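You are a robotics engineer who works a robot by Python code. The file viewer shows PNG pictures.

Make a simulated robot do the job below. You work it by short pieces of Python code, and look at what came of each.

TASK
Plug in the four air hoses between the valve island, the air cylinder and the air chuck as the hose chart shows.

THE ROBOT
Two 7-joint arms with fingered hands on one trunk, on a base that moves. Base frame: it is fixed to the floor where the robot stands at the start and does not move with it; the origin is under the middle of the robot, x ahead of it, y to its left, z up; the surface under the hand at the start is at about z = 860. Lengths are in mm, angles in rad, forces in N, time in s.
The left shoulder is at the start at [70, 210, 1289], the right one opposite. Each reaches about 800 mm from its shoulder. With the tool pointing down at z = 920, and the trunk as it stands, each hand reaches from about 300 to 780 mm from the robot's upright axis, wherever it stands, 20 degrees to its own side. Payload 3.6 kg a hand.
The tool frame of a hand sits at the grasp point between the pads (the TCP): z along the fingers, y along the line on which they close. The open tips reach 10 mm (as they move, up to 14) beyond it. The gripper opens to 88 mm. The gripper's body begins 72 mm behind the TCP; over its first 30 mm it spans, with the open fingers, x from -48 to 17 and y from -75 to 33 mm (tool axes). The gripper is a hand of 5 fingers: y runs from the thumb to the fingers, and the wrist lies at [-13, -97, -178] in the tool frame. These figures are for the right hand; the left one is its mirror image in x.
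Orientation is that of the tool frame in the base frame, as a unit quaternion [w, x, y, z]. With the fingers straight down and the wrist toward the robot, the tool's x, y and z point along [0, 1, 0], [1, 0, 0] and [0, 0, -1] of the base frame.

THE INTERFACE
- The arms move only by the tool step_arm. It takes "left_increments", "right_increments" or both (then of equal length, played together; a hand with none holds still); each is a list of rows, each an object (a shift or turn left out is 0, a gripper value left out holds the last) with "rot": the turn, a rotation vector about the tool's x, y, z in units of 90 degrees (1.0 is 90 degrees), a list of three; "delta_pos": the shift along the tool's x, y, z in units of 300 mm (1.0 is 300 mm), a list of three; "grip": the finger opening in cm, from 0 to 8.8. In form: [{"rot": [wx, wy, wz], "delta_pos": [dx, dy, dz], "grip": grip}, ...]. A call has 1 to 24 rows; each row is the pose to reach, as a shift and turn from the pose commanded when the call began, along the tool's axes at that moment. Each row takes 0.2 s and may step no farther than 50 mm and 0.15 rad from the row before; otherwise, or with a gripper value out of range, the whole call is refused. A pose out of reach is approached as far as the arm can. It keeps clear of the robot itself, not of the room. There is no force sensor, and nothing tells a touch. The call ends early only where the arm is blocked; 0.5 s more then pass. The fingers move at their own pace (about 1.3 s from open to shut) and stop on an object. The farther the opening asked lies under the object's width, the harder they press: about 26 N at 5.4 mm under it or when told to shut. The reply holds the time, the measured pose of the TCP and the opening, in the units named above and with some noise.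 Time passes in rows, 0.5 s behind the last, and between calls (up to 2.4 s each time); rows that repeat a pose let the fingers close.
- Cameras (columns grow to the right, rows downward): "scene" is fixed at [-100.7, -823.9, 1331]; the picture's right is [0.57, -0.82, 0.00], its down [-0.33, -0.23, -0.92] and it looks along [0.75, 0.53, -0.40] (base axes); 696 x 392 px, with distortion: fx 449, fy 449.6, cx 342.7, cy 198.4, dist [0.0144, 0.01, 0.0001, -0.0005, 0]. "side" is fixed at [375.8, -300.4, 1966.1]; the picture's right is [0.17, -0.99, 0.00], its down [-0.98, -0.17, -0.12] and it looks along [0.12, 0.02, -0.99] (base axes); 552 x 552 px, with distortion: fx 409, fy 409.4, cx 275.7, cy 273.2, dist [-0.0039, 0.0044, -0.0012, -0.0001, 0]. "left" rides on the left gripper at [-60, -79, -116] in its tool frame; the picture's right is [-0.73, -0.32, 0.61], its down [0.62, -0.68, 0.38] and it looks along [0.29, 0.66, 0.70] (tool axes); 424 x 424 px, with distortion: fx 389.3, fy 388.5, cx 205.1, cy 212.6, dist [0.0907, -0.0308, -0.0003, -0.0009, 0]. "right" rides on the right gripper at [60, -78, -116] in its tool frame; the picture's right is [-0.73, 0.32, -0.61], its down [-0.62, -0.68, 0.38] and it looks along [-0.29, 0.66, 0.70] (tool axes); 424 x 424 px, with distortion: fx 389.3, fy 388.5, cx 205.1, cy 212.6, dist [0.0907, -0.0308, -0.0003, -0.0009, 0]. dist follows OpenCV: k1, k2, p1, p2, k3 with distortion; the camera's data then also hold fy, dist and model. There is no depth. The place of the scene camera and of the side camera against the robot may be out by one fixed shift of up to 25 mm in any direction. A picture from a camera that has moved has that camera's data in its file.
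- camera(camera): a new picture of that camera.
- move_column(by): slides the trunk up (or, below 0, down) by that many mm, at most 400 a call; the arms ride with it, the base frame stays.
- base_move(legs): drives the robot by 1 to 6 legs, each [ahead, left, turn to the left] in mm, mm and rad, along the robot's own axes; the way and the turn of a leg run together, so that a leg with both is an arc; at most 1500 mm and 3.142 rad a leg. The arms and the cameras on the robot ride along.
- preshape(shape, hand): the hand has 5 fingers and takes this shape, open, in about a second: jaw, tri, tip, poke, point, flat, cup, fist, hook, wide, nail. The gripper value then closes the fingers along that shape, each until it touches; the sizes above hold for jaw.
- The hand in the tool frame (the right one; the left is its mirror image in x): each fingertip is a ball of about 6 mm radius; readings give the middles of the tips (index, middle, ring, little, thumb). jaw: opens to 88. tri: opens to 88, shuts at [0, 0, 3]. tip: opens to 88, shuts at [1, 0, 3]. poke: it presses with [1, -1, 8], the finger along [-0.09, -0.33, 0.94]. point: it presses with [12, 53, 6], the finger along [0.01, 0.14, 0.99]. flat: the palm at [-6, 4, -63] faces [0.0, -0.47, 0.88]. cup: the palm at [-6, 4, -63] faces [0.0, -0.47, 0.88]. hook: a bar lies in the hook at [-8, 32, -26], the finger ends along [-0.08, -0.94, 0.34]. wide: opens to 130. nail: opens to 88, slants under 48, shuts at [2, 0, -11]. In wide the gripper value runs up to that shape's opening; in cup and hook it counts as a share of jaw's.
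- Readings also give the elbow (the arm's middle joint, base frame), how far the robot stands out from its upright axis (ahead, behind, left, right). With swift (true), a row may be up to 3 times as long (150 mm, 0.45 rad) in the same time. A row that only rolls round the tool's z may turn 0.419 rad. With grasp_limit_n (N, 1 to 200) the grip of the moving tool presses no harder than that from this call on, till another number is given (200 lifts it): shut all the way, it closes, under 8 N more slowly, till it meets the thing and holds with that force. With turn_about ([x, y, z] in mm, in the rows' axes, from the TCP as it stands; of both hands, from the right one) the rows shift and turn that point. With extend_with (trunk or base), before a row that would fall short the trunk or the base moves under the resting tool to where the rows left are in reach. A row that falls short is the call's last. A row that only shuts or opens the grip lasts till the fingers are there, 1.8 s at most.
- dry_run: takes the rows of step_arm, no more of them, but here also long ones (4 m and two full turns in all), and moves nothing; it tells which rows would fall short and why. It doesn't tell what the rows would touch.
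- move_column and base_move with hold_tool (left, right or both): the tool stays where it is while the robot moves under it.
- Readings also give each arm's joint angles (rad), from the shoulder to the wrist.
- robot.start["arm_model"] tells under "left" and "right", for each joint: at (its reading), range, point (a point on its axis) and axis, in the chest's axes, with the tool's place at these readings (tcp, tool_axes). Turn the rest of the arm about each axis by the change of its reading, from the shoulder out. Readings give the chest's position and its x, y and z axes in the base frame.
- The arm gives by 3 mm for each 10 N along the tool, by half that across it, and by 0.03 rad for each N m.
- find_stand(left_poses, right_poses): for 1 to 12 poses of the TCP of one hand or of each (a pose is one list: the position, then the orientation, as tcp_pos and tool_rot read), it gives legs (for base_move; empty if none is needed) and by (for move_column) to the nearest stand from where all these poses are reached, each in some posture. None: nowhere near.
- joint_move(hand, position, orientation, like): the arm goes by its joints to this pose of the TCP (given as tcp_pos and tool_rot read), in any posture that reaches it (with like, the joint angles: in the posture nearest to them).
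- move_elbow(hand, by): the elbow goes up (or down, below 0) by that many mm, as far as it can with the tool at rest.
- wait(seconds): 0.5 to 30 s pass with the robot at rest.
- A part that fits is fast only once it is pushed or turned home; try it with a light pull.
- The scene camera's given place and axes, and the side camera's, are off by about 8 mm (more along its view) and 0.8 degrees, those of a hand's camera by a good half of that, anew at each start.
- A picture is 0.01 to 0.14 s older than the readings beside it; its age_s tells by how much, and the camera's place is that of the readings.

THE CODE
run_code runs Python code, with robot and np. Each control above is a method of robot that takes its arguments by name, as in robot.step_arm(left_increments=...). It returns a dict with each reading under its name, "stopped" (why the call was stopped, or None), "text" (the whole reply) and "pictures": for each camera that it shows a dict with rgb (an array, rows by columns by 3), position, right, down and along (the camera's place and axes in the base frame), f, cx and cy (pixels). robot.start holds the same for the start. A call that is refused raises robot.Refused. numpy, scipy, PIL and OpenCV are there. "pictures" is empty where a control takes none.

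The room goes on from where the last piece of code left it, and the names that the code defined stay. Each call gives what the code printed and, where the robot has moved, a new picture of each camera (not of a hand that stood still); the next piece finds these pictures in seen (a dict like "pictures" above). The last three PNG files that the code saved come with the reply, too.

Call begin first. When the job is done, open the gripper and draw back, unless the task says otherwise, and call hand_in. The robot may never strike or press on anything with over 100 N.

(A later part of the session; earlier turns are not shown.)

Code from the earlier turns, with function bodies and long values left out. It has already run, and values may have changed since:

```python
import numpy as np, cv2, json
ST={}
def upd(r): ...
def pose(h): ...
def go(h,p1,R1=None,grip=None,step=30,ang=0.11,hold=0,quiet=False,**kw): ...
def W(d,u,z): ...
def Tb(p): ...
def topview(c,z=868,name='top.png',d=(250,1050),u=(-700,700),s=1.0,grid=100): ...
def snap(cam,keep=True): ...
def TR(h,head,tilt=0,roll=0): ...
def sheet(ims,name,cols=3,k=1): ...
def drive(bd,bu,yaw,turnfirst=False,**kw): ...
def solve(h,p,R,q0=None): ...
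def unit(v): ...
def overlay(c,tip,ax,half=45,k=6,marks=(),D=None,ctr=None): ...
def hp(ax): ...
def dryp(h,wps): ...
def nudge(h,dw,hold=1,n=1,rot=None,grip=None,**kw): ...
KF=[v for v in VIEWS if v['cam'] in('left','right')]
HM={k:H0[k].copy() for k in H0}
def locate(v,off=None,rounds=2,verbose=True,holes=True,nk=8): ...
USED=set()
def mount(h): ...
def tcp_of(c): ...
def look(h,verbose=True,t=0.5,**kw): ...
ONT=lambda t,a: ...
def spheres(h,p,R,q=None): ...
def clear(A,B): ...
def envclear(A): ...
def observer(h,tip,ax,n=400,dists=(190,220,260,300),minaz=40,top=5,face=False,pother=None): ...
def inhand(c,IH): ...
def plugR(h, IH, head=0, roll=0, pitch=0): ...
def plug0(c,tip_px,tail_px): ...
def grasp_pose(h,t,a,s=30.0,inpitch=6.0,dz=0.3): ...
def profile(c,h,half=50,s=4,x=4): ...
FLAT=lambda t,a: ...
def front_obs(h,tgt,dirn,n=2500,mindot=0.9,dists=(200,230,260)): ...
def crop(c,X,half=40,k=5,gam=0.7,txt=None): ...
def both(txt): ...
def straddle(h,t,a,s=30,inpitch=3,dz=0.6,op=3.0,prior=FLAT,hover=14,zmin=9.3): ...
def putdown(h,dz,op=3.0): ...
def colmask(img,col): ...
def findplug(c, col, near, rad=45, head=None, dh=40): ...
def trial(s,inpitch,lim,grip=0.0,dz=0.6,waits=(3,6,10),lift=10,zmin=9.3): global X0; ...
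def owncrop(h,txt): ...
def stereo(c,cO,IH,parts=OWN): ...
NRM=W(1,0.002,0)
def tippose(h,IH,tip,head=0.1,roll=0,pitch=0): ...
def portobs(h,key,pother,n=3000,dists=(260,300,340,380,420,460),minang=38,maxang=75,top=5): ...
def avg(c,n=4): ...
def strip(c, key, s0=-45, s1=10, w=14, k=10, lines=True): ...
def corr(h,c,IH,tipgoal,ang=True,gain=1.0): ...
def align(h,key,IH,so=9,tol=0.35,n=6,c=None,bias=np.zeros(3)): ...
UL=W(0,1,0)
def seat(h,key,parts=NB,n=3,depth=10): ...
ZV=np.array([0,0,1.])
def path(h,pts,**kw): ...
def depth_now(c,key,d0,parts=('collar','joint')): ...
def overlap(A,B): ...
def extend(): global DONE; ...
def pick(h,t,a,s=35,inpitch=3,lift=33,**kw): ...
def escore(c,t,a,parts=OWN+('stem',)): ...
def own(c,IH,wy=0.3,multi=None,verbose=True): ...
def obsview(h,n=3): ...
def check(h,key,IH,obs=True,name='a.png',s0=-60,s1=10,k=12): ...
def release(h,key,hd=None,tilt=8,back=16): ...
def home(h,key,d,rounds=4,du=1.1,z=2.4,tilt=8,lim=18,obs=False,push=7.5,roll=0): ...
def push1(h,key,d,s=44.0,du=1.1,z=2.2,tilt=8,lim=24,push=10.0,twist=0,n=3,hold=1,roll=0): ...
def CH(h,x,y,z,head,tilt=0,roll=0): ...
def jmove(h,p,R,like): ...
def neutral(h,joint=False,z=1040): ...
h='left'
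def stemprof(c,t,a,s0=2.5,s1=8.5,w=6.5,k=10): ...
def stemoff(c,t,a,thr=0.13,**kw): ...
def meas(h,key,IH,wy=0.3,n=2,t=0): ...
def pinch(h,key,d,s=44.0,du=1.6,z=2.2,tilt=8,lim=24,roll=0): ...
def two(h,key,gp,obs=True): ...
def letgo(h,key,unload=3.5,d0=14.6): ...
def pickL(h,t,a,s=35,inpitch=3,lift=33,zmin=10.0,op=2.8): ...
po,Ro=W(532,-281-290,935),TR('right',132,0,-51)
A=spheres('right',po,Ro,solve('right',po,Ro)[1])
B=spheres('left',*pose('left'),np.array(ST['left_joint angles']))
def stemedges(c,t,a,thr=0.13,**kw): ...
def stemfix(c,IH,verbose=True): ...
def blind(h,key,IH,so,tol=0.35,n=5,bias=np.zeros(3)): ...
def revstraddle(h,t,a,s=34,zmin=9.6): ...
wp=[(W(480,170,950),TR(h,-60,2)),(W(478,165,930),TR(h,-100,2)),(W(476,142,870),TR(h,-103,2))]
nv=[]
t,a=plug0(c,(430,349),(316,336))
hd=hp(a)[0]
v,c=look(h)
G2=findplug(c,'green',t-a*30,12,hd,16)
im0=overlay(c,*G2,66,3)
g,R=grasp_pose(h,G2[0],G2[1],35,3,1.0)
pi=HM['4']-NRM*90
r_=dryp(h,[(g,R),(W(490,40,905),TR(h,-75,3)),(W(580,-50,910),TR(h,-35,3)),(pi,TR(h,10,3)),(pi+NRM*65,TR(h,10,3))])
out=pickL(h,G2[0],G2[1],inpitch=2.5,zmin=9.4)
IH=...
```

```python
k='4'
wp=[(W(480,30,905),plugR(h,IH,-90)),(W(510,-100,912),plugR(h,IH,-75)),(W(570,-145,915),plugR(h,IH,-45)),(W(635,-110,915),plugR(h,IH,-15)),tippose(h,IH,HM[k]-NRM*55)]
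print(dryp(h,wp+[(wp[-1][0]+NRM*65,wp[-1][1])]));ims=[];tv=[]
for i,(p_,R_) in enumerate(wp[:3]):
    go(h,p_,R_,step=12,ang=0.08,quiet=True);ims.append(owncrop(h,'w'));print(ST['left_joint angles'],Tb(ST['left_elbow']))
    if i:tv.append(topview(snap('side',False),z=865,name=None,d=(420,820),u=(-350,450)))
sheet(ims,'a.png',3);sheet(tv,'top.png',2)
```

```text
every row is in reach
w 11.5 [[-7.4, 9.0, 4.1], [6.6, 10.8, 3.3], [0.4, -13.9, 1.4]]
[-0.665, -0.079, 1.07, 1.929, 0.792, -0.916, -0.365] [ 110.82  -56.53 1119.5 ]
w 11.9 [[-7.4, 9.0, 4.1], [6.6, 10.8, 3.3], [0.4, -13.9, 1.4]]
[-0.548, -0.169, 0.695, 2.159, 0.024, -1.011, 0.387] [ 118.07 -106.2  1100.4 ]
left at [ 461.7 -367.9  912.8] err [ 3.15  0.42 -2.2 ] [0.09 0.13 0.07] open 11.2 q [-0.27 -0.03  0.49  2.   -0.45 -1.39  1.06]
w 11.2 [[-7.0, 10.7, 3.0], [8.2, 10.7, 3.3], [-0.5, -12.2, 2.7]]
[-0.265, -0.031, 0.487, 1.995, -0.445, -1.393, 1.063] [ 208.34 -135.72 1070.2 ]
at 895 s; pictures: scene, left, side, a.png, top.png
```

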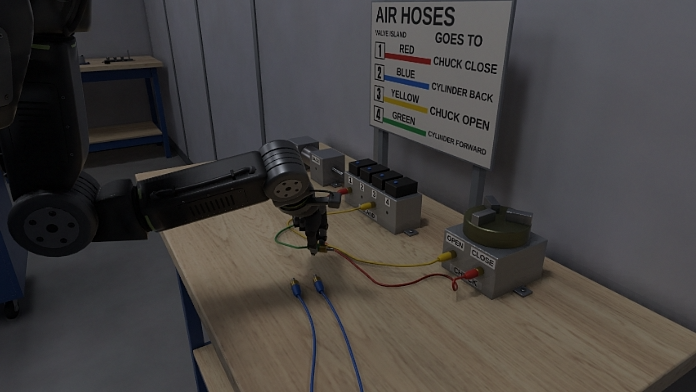

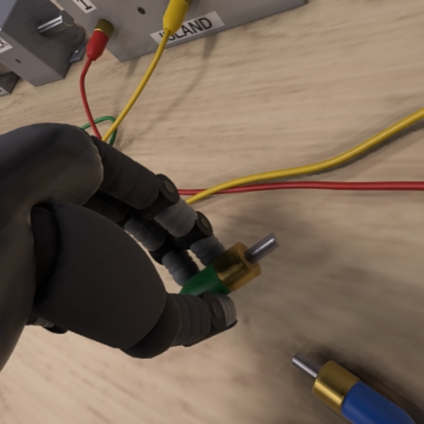

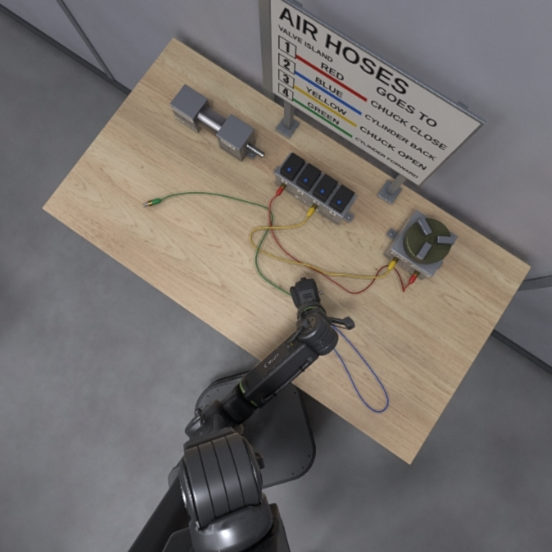

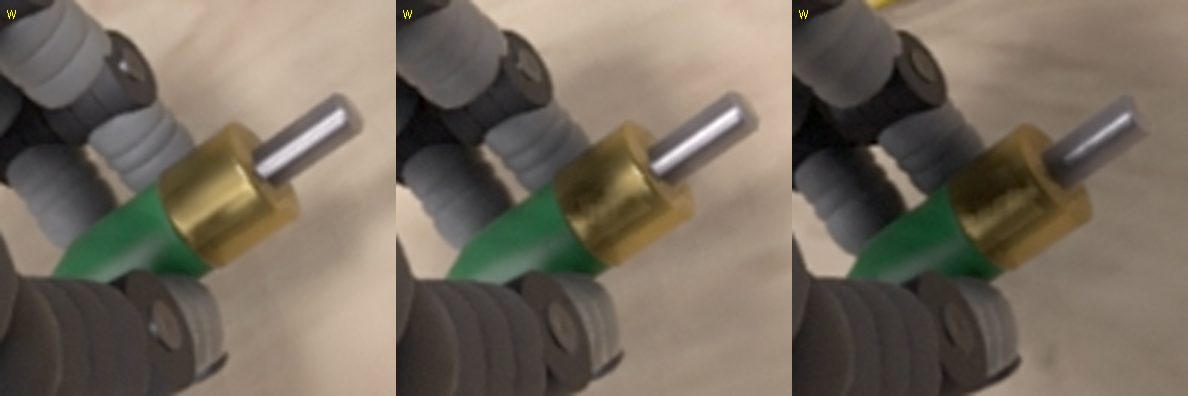

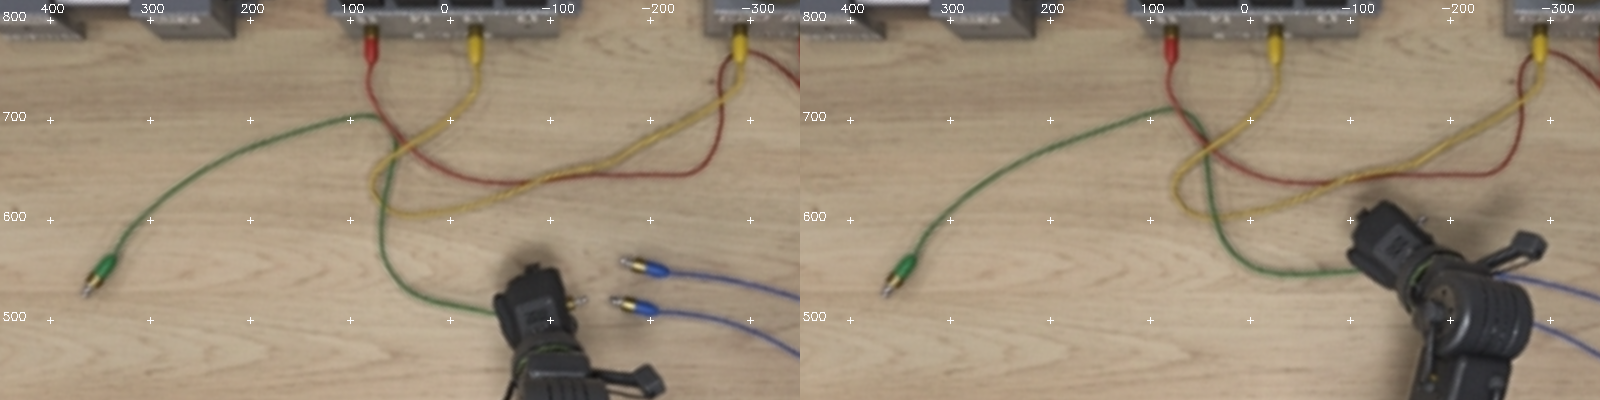

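```python
c,IH,t,a=meas(h,k,IH,t=0.3)
wp=[(W(635,-110,915),plugR(h,IH,-18)),tippose(h,IH,HM[k]-NRM*55)]
print(dryp(h,wp+[(wp[-1][0]+NRM*65,wp[-1][1])]))
go(h,*wp[0],step=12,ang=0.08);print(Tb(ST['left_elbow']))
upd(robot.move_elbow(hand='left',by=50));print(ST['left_joint angles'],Tb(ST['left_elbow']))
go(h,*wp[1],step=12,ang=0.08)
if ST['left_joint angles'][5]<-1.15:
    upd(robot.move_elbow(hand='left',by=50));print(ST['left_joint angles'],Tb(ST['left_elbow']))
c,IH,t,a=meas(h,k,IH,t=0.5);sheet([overlay(c,t,a,66,4)],'a.png',1)
po,Ro=W(532,-77-290,937),TR('right',132,0,-51)
print(dryp('right',[(W(450,-500,1000),Ro),(po,Ro)]))
A=spheres('right',po,Ro,solve('right',po,Ro)[1]);B=spheres('left',*pose('left'),np.array(ST['left_joint angles']));print(clear(A,B),envclear(A))
```

```text
Traceback (most recent call last):
  File "code143", line 2, in <module>
    c,IH,t,a=meas(h,k,IH,t=0.3)
             ~~~~^^^^^^^^^^^^^^
  File "code103", line 21, in meas
    if t:settle(t)
         ~~~~~~^^^
  File "code10", line 8, in settle
    def settle(t=0.7): return upd(robot.wait(seconds=t))
                                  ~~~~~~~~~~^^^^^^^^^^^
Refused: 0.3 is not a number from 0.5 to 30
at 895 s; pictures: none, as the robot has not moved
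```

```python
c,IH,t,a=meas(h,k,IH,t=0.5)
wp=[(W(635,-110,915),plugR(h,IH,-18)),tippose(h,IH,HM[k]-NRM*55)]
print(dryp(h,wp+[(wp[-1][0]+NRM*65,wp[-1][1])]))
go(h,*wp[0],step=12,ang=0.08);print(Tb(ST['left_elbow']))
upd(robot.move_elbow(hand='left',by=50));print(ST['left_joint angles'],Tb(ST['left_elbow']))
go(h,*wp[1],step=12,ang=0.08)
if ST['left_joint angles'][5]<-1.15:
    upd(robot.move_elbow(hand='left',by=50));print(ST['left_joint angles'],Tb(ST['left_elbow']))
c,IH,t,a=meas(h,k,IH,t=0.5);sheet([overlay(c,t,a,66,4)],'a.png',1)
po,Ro=W(532,-77-290,937),TR('right',132,0,-51)
print(dryp('right',[(W(450,-500,1000),Ro),(po,Ro)]))
A=spheres('right',po,Ro,solve('right',po,Ro)[1]);B=spheres('left',*pose('left'),np.array(ST['left_joint angles']));print(clear(A,B),envclear(A))
```

```text
own [-35.74  -2.12   3.17] [-0.998, -0.055, -0.007] grip pt [ 0.  -0.1  3.4] score 0.53
  stem off -0.01 [-2.97, 2.95]
  tip-hole [-182.77  -92.71    9.64] head/pitch [-46.7   2.3] n 977
every row is in reach
left at [ 530.3 -362.2  917.2] err [-1.91  1.23  2.2 ] [-0.37  0.08  0.12] open 10.3 q [ 0.28 -0.15  0.92  1.67 -0.88 -1.41  1.09]
[ 307.34 -255.78 1084.7 ]
[0.436, -0.25, 1.126, 1.67, -1.016, -1.251, 0.969] [ 321.82 -298.63 1101.  ]
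left at [ 593.7 -356.2  904.2] err [ 0.09 -0.46 -1.16] [ 0.37 -0.02  0.41] open 9.9 q [ 0.6   0.02  1.19  1.23 -1.19 -1.34  1.36]
[0.869, -0.033, 1.595, 1.227, -1.559, -1.056, 1.295] [ 437.54 -311.17 1172.6 ]
own [-35.99  -2.5    3.76] [-0.996, -0.084, 0.014] grip pt [0.  0.5 3.3] score 0.50
  stem off -0.59 [-3.59, 2.41]
  tip-hole [-54.14  -0.9   -1.3 ] head/pitch [ 0.  -0.6] n 485
every row is in reach
111.87307319513633 51.438726543491384
at 902 s; pictures: scene, left, side, a.png
```

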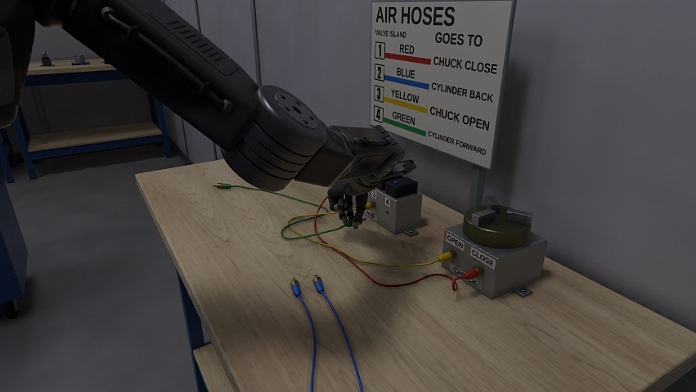

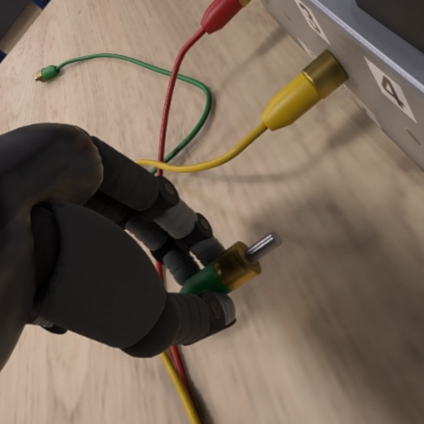

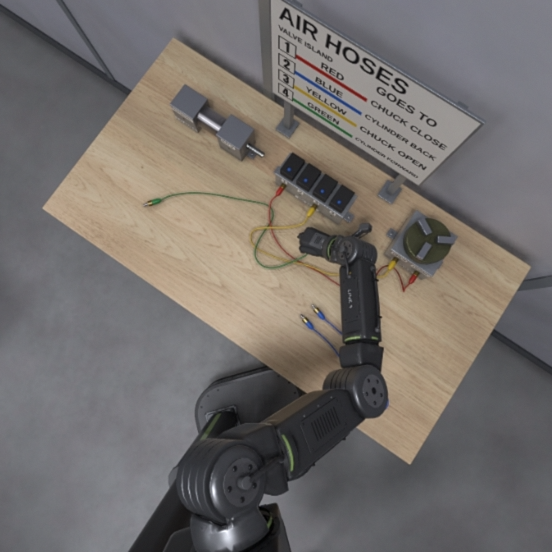

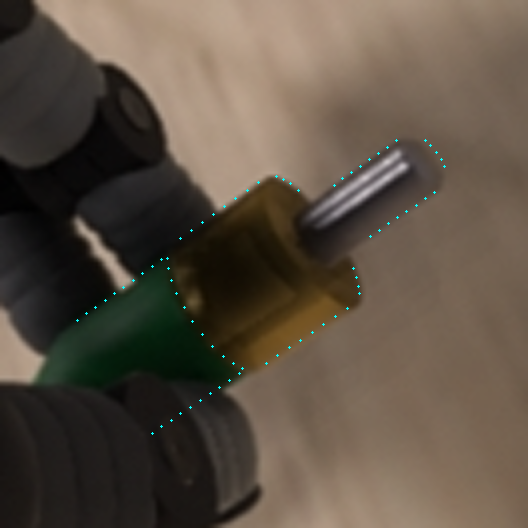

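```python
go('right',W(450,-500,1000),Ro,quiet=True);go('right',po,Ro,quiet=True)
c,IH=align(h,k,IH,so=20,tol=0.8,n=2)
c,IH=align(h,k,IH,so=12.5,tol=0.35,n=4)
c,ims=check(h,k,IH,obs=True,name='a.png')
```

```text
own [-36.59  -2.19   3.38] [-0.997, -0.077, -0.01] grip pt [0.  0.7 3.8] score 0.52
  stem off -0.61 [-3.63, 2.41]
  tip-hole [-53.06   0.11  -1.44] head/pitch [0.4 0.8] n 481
own [-36.69  -2.38   3.11] [-0.997, -0.081, -0.012] grip pt [0.  0.6 3.6] score 0.52
  stem off -0.85 [-3.74, 2.05]
  tip-hole [-20.44  -1.32   1.01] head/pitch [0.7 1.3] n 362
own [-36.62  -2.29   3.22] [-0.996, -0.083, -0.017] grip pt [0.  0.8 3.8] score 0.53
  stem off -0.80 [-3.73, 2.14]
  tip-hole [-19.92  -1.01  -0.25] head/pitch [0.5 1.5] n 353
own [-36.67  -2.33   3.13] [-0.997, -0.081, -0.016] grip pt [0.  0.7 3.7] score 0.52
  stem off -0.79 [-3.71, 2.14]
  tip-hole [-19.86  -1.1   -0.13] head/pitch [0.6 1.4] n 352
own [-36.1   -3.32   2.99] [-0.994, -0.111, -0.005] grip pt [0.  0.7 3.2] score 0.52
  stem off -0.82 [-3.7, 2.06]
  tip-hole [-14.34  -0.64  -0.21] head/pitch [-1.1  0.6] n 262
own [-36.11  -3.32   3.  ] [-0.994, -0.109, 0.0] grip pt [0.  0.7 3. ] score 0.51
  stem off -0.79 [-3.68, 2.11]
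  tip-hole [-11.84  -0.14  -0.53] head/pitch [-1.1  0.3] n 221
own [-36.34  -2.86   3.02] [-0.995, -0.098, -0.004] grip pt [0.  0.7 3.2] score 0.52
  stem off -0.75 [-3.7, 2.19]
  tip-hole [-12.01   0.46   0.11] head/pitch [-0.5  0.6] n 225
own [-36.37  -3.     2.78] [-0.995, -0.101, -0.009] grip pt [0.  0.7 3.1] score 0.49
  stem off -0.78 [-3.69, 2.14]
  tip-hole [-12.26  -0.48   0.16] head/pitch [-0.6  1. ] n 240
tcp [729.74 -78.09 904.76] read [730.18 -76.05 904.7 ] tip if no slip [-12.25  -0.46   0.18] n 232 open 11.1 [[-7.9, 9.6, 2.8], [7.1, 10.9, 2.5], [0.3, -13.2, 1.8]]
at 913 s; pictures: scene, right, left, side, a.png
```

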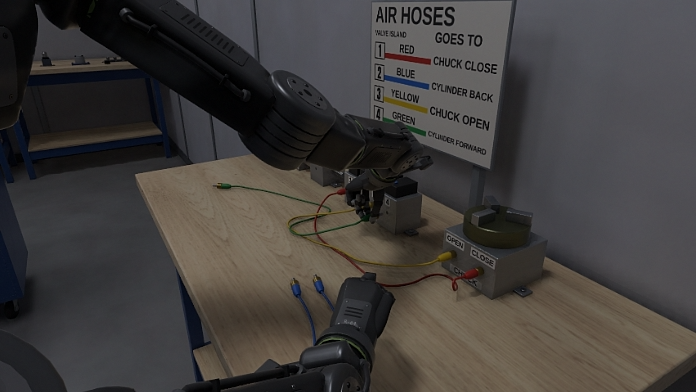

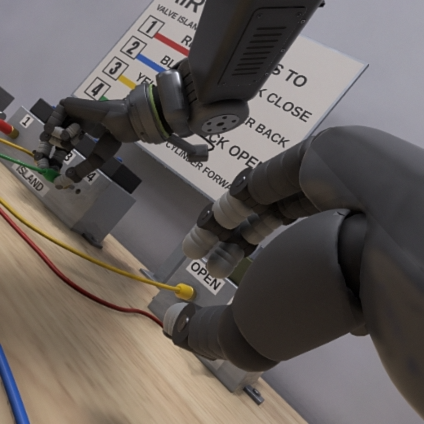

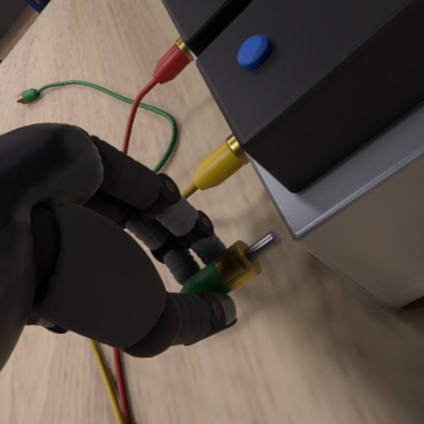

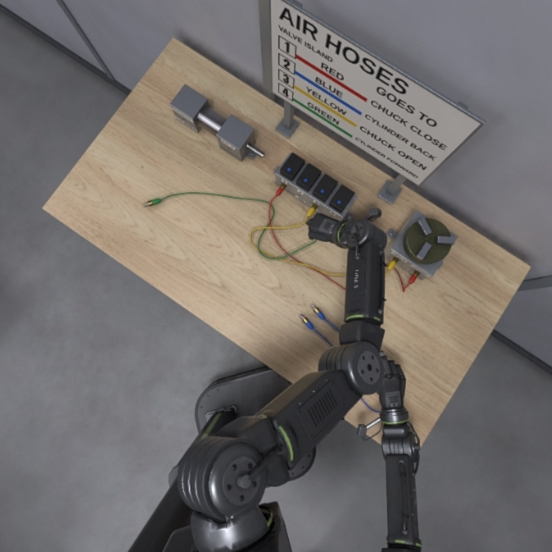

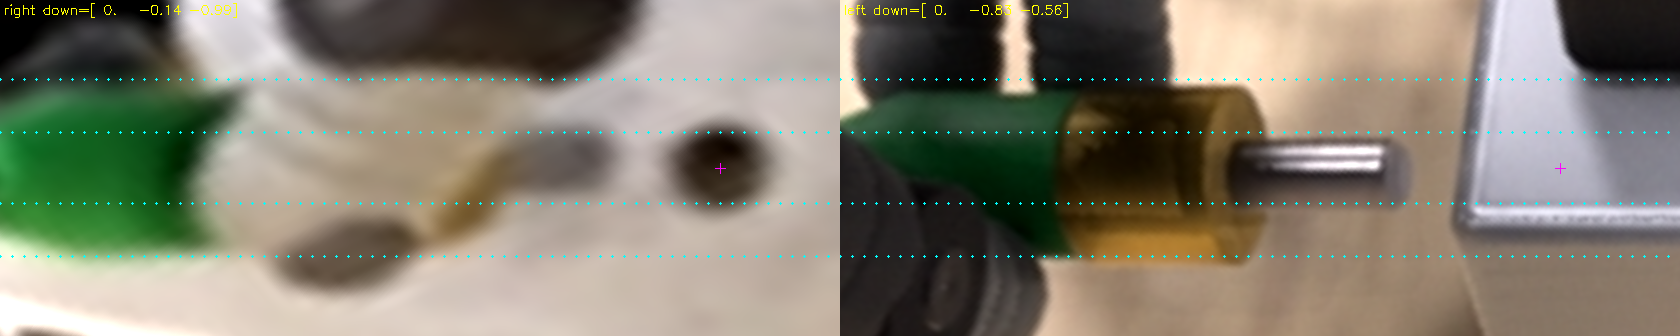

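```python
def setIH(c,key,so,stem,body,sb=38,ss=5):
    pc,Rg=tcp_of(c);P1=HM[key]-NRM*(so+ss)+UL*stem[0]+ZV*stem[1];P2=HM[key]-NRM*(so+sb)+UL*body[0]+ZV*body[1];aa=unit(P1-P2)
    return dict(t=Rg.T@(P1+aa*ss-pc),a=Rg.T@aa)
IH=setIH(c,k,12.6,(-1.1,0.85),(-0.3,-0.8));print(IH)
corr(h,c,IH,HM[k]-NRM*11,ang=True)
c=blind(h,k,IH,11)
c,ims=check(h,k,IH,obs=True,name='a.png')
```

```text
{'t': array([-36.02,  -2.96,   1.33]), 'a': array([-0.99, -0.08, -0.06])}
  tip-hole [-10.26  -0.36  -0.22] n 154
  tip-hole [-11.01  -0.58   0.6 ] n 156
  tip-hole [-11.01  -0.13   0.51] n 155
  tip-hole [-10.64  -0.42   0.04] n 159
  tip-hole [-10.3    0.44   0.16] n 153
  tip-hole [-10.99  -0.6   -0.44] n 152
tcp [731.47 -78.15 905.01] read [731.3  -76.09 904.9 ] tip if no slip [-11.    -0.59  -0.46] n 151 open 11.9 [[-7.9, 9.6, 2.8], [7.1, 10.9, 2.5], [0.6, -13.9, 2.7]]
at 918 s; pictures: scene, left, side, a.png
```

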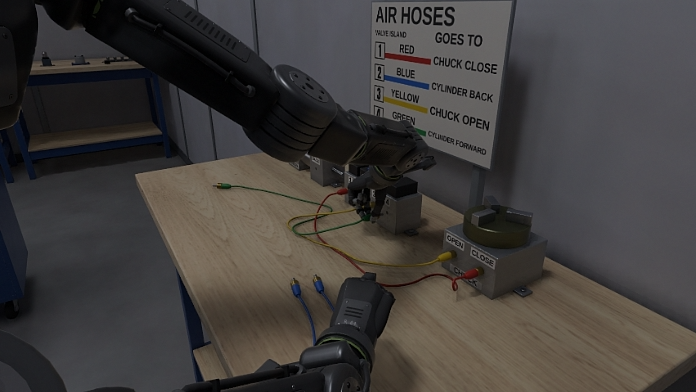

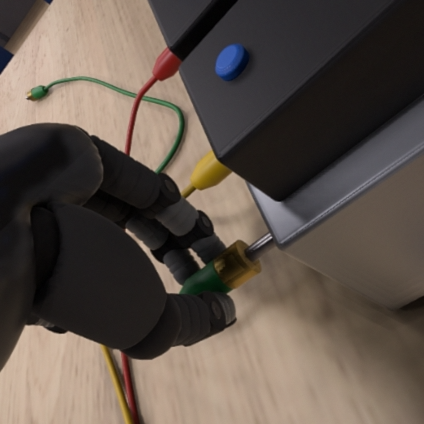

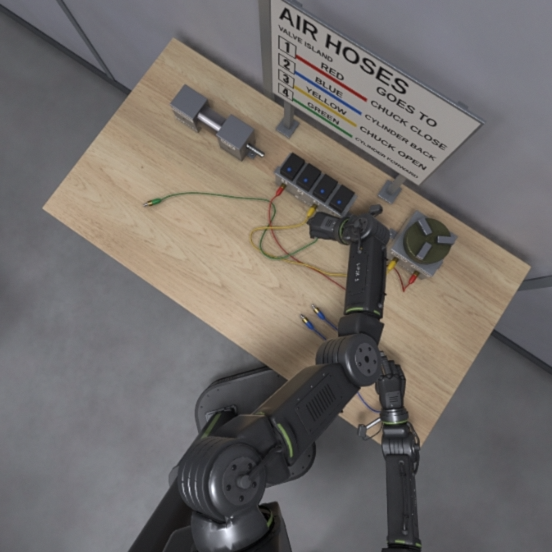

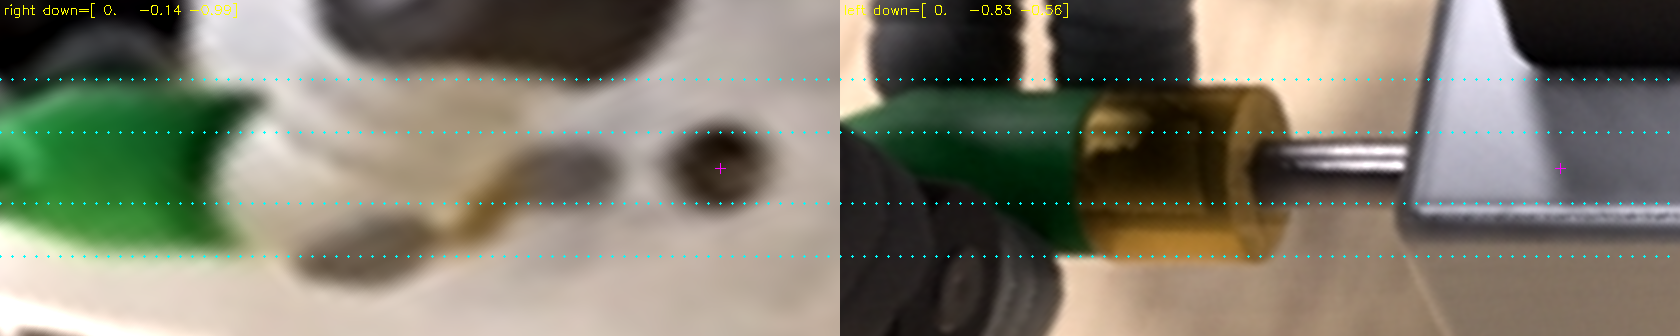

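```python
USED.add(k);o=UL*0.35+ZV*0.65
path(h,[o+NRM*x for x in(2,4.5,7,9.5,11.5,13.5,15.5,15.5)])
c,ims=check(h,k,IH,obs=True,name='a.png')
```

```text
tcp [747.69 -76.29 905.29] read [748.11 -75.35 904.4 ] tip if no slip [ 5.21  1.29 -0.26] n 149 open 9.8 [[-7.9, 9.6, 2.8], [7.1, 10.9, 2.5], [0.0, -12.2, 2.7]]
at 920 s; pictures: scene, left, side, a.png
```

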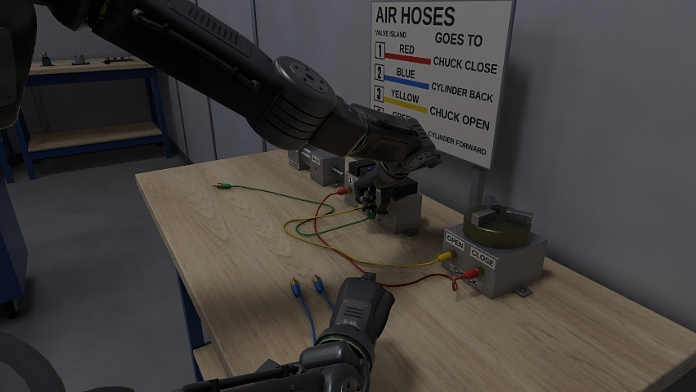

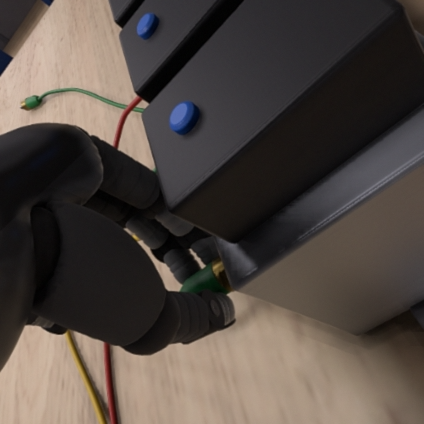

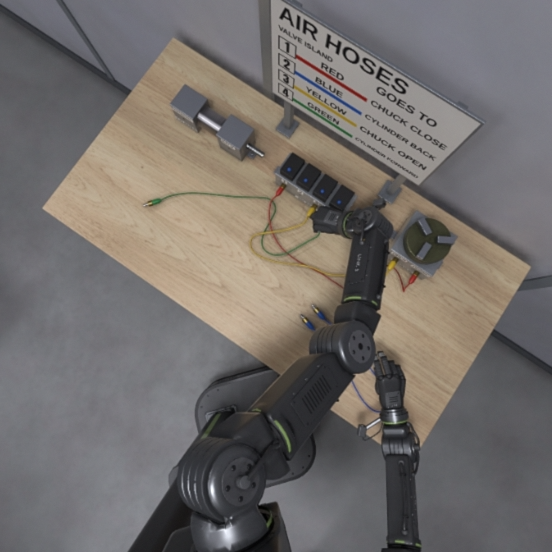

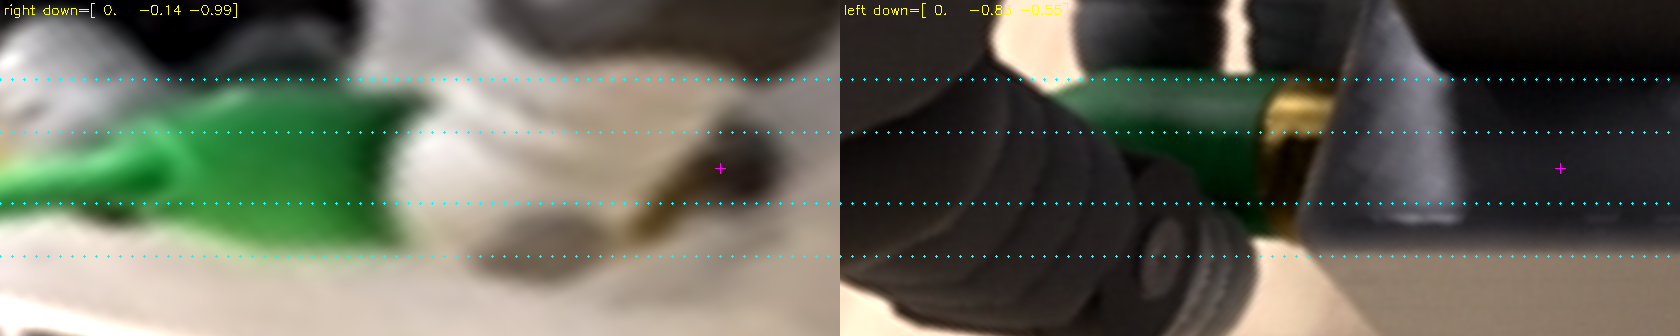

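```python
nudge(h,-UL*1.5+NRM*0.5,hold=0,grasp_limit_n=8)
path(h,[NRM*1.5,NRM*3-ZV*0.3,NRM*4-UL*0.6,NRM*5+ZV*0.4,NRM*5.7+UL*0.3,NRM*6.4-ZV*0.3,NRM*6.4])
c,ims=check(h,k,IH,obs=True,name='a.png')
```

```text
tcp [752.29 -77.72 905.82] read [752.53 -76.85 904.2 ] tip if no slip [ 9.8  -0.14  0.23] n 142 open 9.6 [[-7.3, 9.5, 3.1], [6.5, 10.4, 1.9], [0.0, -12.5, 2.0]]
at 922 s; pictures: scene, left, side, a.png
```

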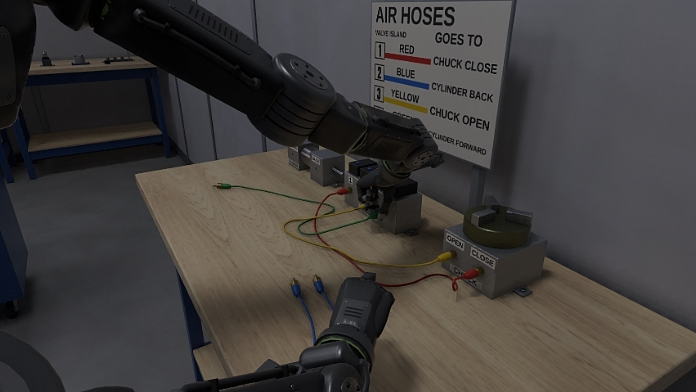

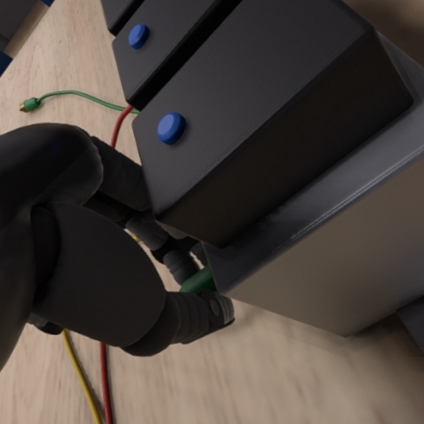

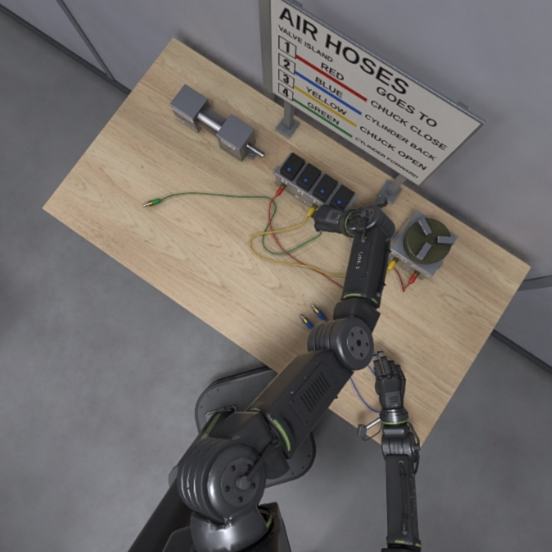

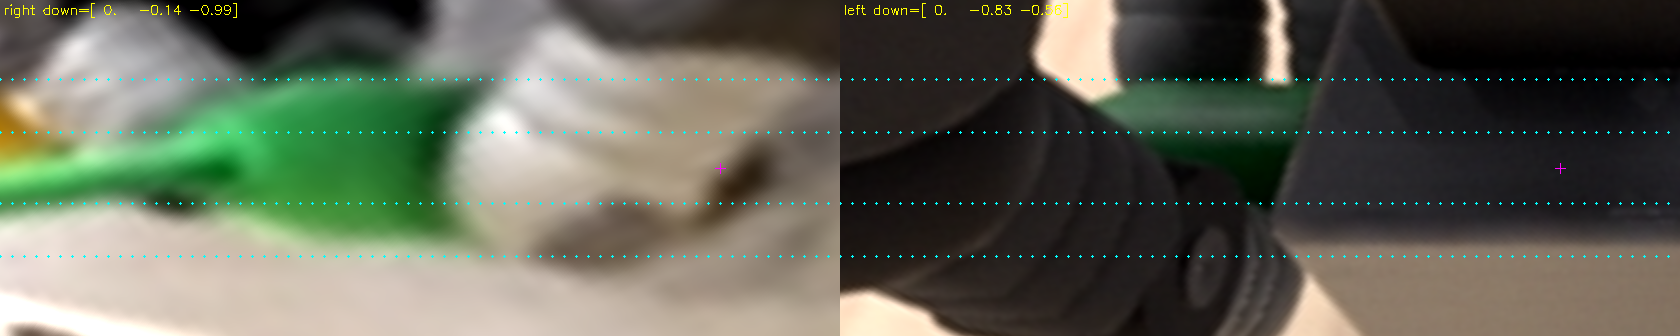

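```python
path(h,[NRM*0.8-ZV*0.5,NRM*1.5-ZV*0.5,NRM*1.5-ZV*0.5])
release(h,k)
v=avg(snap(h,False),2);c=locate(v,verbose=False);d=depth_now(c,k,9.0,('collar','joint','body'))
i0=[strip(c,k,-60,10,14,10),strip(obsview('right'),k,-60,10,14,10)]
if 8<d<11:
    upd(robot.preshape(shape='tip',hand=h));nudge(h,[0,0,0],grip=2.8,hold=1,grasp_limit_n=200)
    gp=pinch(h,k,d,du=3.4,z=2.7,tilt=10)
    c,ims=two(h,k,gp);i0+=ims
sheet(i0,'a.png',2)
```

```text
depth 9.09 [0.3 0.2] e 0.05
tcp-gp [-0.7   0.15 -0.44] open 8.0 [[-0.1, 11.4, 3.3], [0.8, -9.1, 2.2]]
at 940 s; pictures: scene, left, side, a.png
```

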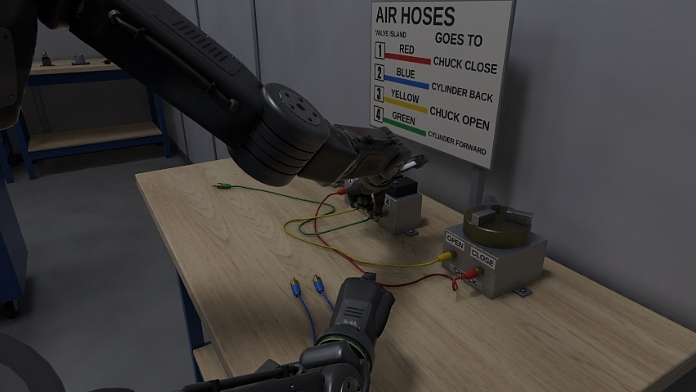

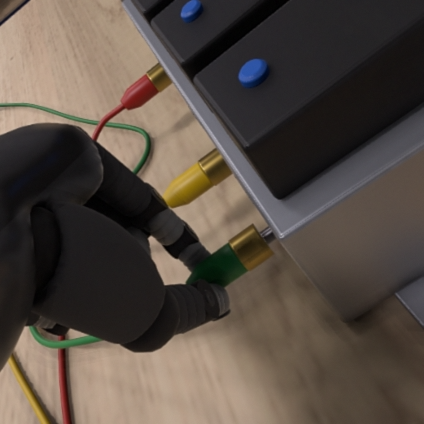

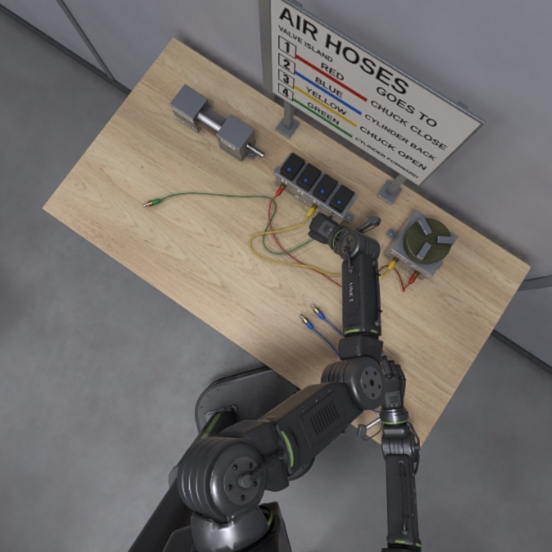

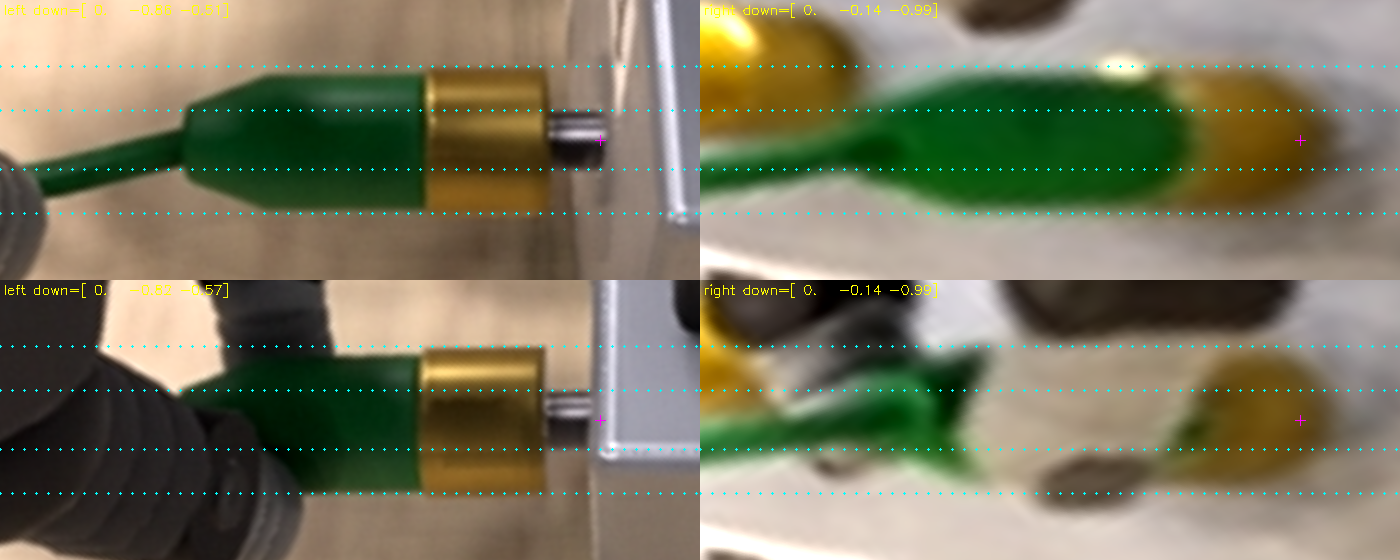

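```python
nudge(h,NRM*7-ZV*0.7-UL*0.8,n=2,hold=1);c,ims=two(h,k,gp)
nudge(h,NRM*4-UL*0.5,n=2,hold=1);c,i2=two(h,k,gp);sheet(ims+i2,'a.png',2)
```

```text
tcp-gp [ 1.63  0.58 -0.07] open 7.7 [[-0.1, 11.4, 3.3], [2.5, -8.4, 2.2]]
tcp-gp [ 6.42 -0.12  0.13] open 7.7 [[-0.1, 11.4, 3.3], [2.5, -8.4, 2.2]]
at 942 s; pictures: scene, left, side, a.png
```

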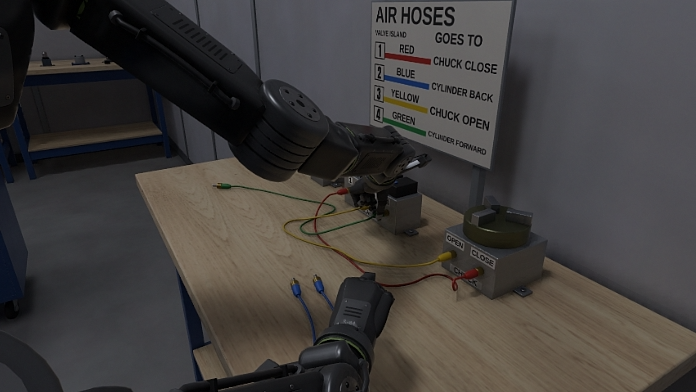

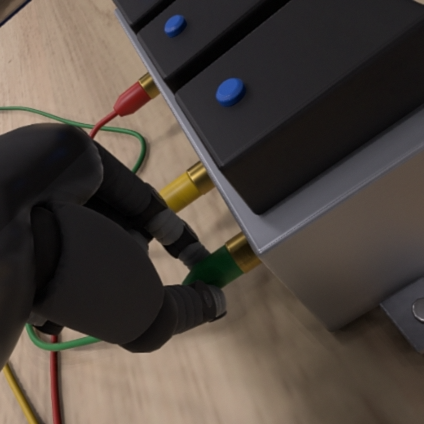

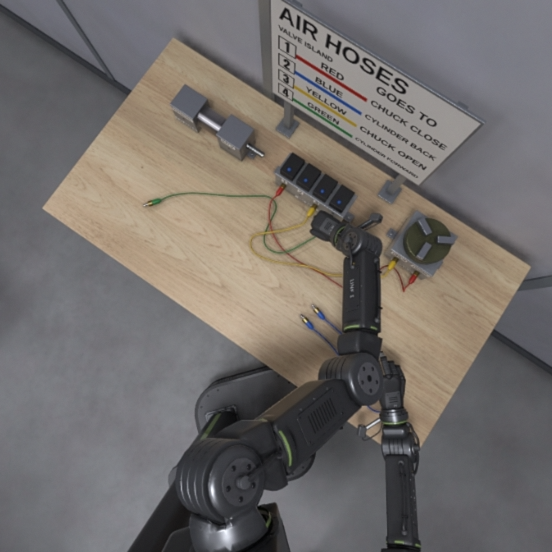

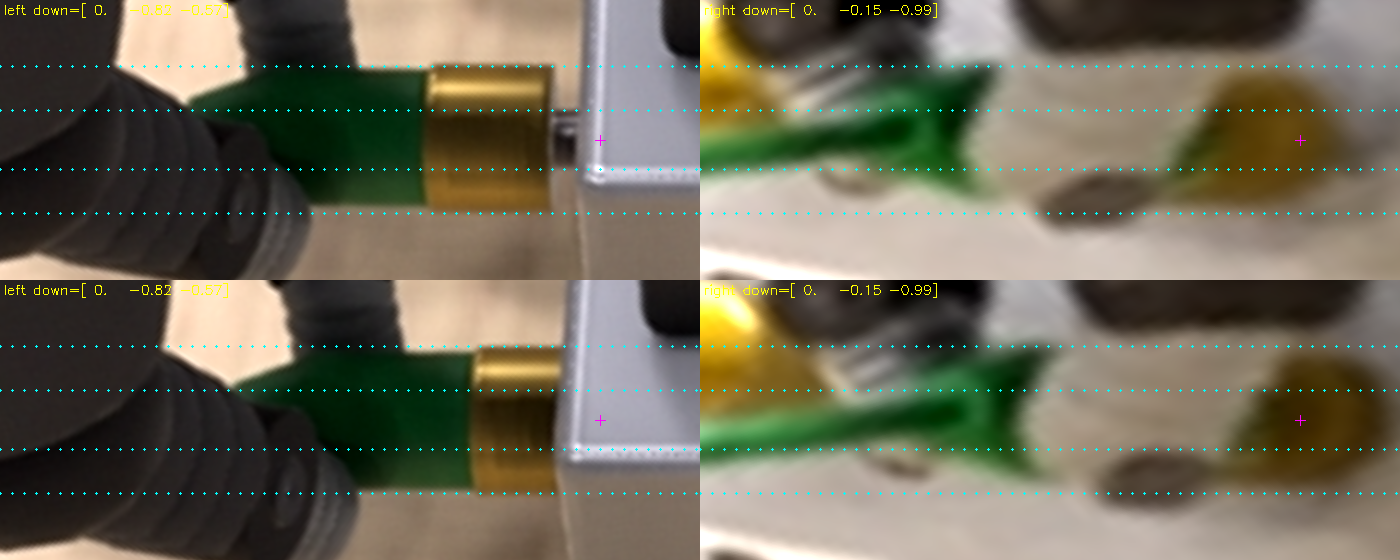

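```python
nudge(h,NRM*1.5,hold=1)
d,im=letgo(h,k,4.5);sheet([im],'a.png',1)
```

```text
depth 14.51 [ 0.7 -0.3] e 0.08
at 946 s; pictures: scene, left, side, a.png
```

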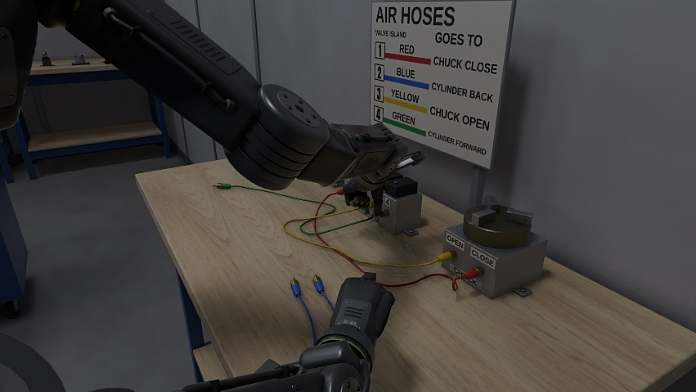

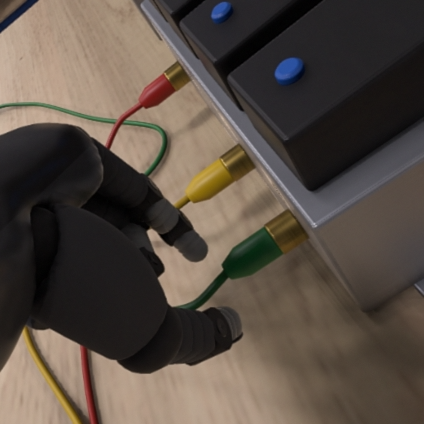

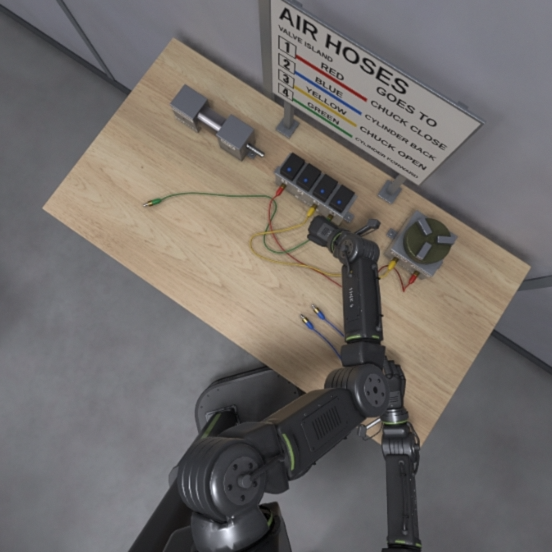

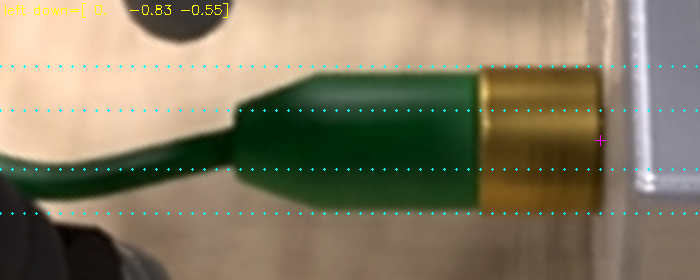

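```python
nudge(h,-NRM*20+ZV*45,n=3,hold=0)
upd(robot.preshape(shape='tri',hand=h));nudge(h,[0,0,0],grip=2.0,hold=0,grasp_limit_n=200)
go('right',W(450,-500,1000),Ro,quiet=True);neutral('right')
go(h,W(600,-60,1030),TR('left',-50,0))
neutral('left');print(ST['left_joint angles'],Tb(ST['left_elbow']),ST['stands out'])
```

```text
right at [ 202.  -641.3  996.4] err [-0.14  0.29 -3.6 ] [0.25 0.03 0.1 ] open 19.7 q [ 0.88  0.46 -1.7   1.39  0.35  0.56  0.54]
every row is in reach
right at [-118.1 -807.6 1038.1] err [-1.05 -1.51 -1.9 ] [ 0.06 -0.29  0.1 ] open 19.7 q [-0.34  0.36  0.03  2.26  0.02 -0.86  0.39]
left at [ 522.1 -301.7 1029.2] err [ 1.    1.71 -0.8 ] [ 0.02 -0.16  0.03] open 18.6 q [ 1.12 -0.26  1.84  2.21 -0.56 -1.03 -0.75]
left hand would fall short: row 6, 7 (row 6: joint 2, 3, 6 at its end (1 is at the shoulder); short by 22.0 mm and 0.087 rad; another posture of the arm reaches the last pose; with extend_with the robot looks for a place from which the rows are in reach)
[1.121, -0.258, 1.845, 2.213, -0.565, -1.033, -0.75] [ 421.19 -387.2  1231.6 ] [483.0, 267.0, 575.0, 385.0]
at 959 s; pictures: scene, right, left, side
```

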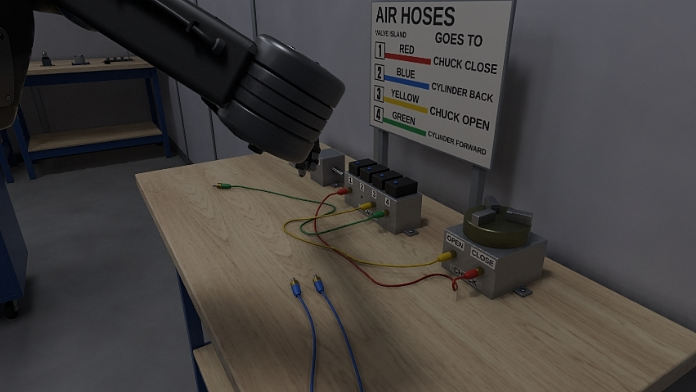

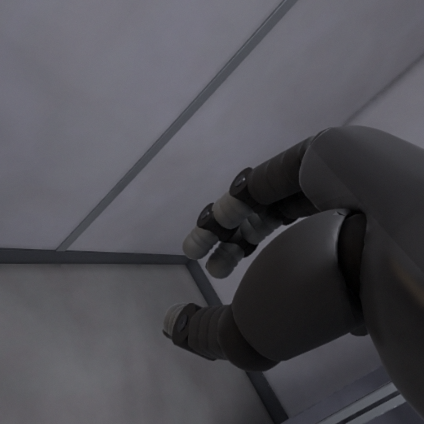

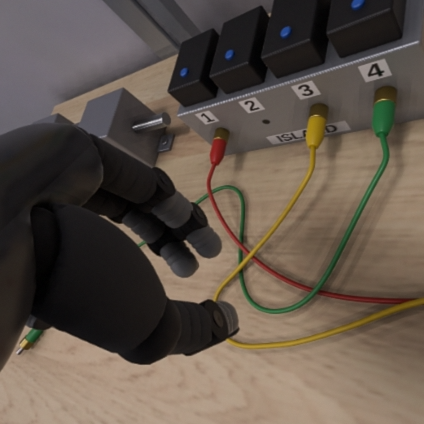

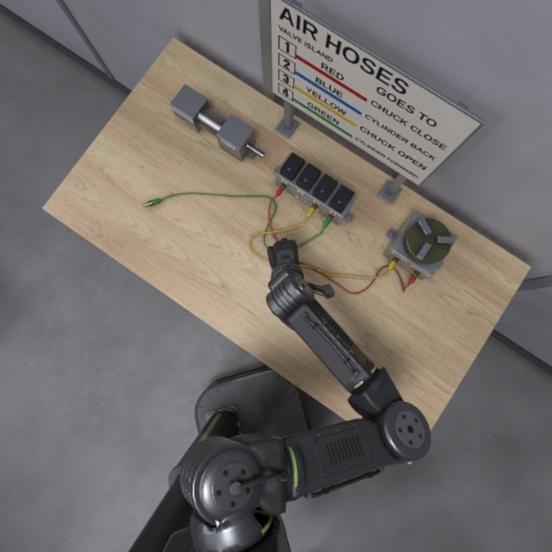

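```python
p_,R_=W(560,-80,1080),TR('left',-55,0);print(dryp(h,[(p_,R_)]));go(h,p_,R_)
neutral('left',joint=True,z=1070);print(ST['stands out'])
drive(62,255,40)
sv=snap('side',False); topview(sv,z=865,name='top.png',d=(400,850),u=(-550,500),s=1.4)
```

```text
every row is in reach
left at [ 476.4 -307.2 1080.4] err [-0.   -2.17  0.4 ] [ 0.09 -0.07 -0.2 ] open 18.6 q [ 1.35 -0.31  1.92  2.46 -0.56 -1.11 -1.05]
like [-0.24  0.02  0.22  2.34  0.16 -1.02 -0.08] True
left [ 574.99 -369.97 1070.3 ] [-0.295, 0.288, 0.096, 2.346, 0.087, -0.988, 0.255]
[483.0, 267.0, 360.0, 385.0]
base [ 57.79 252.5   37.85] L [ 241.22  738.86 1069.8 ] R [ 575.69  313.35 1039.1 ]
at 970 s; pictures: scene, right, left, side, top.png
```

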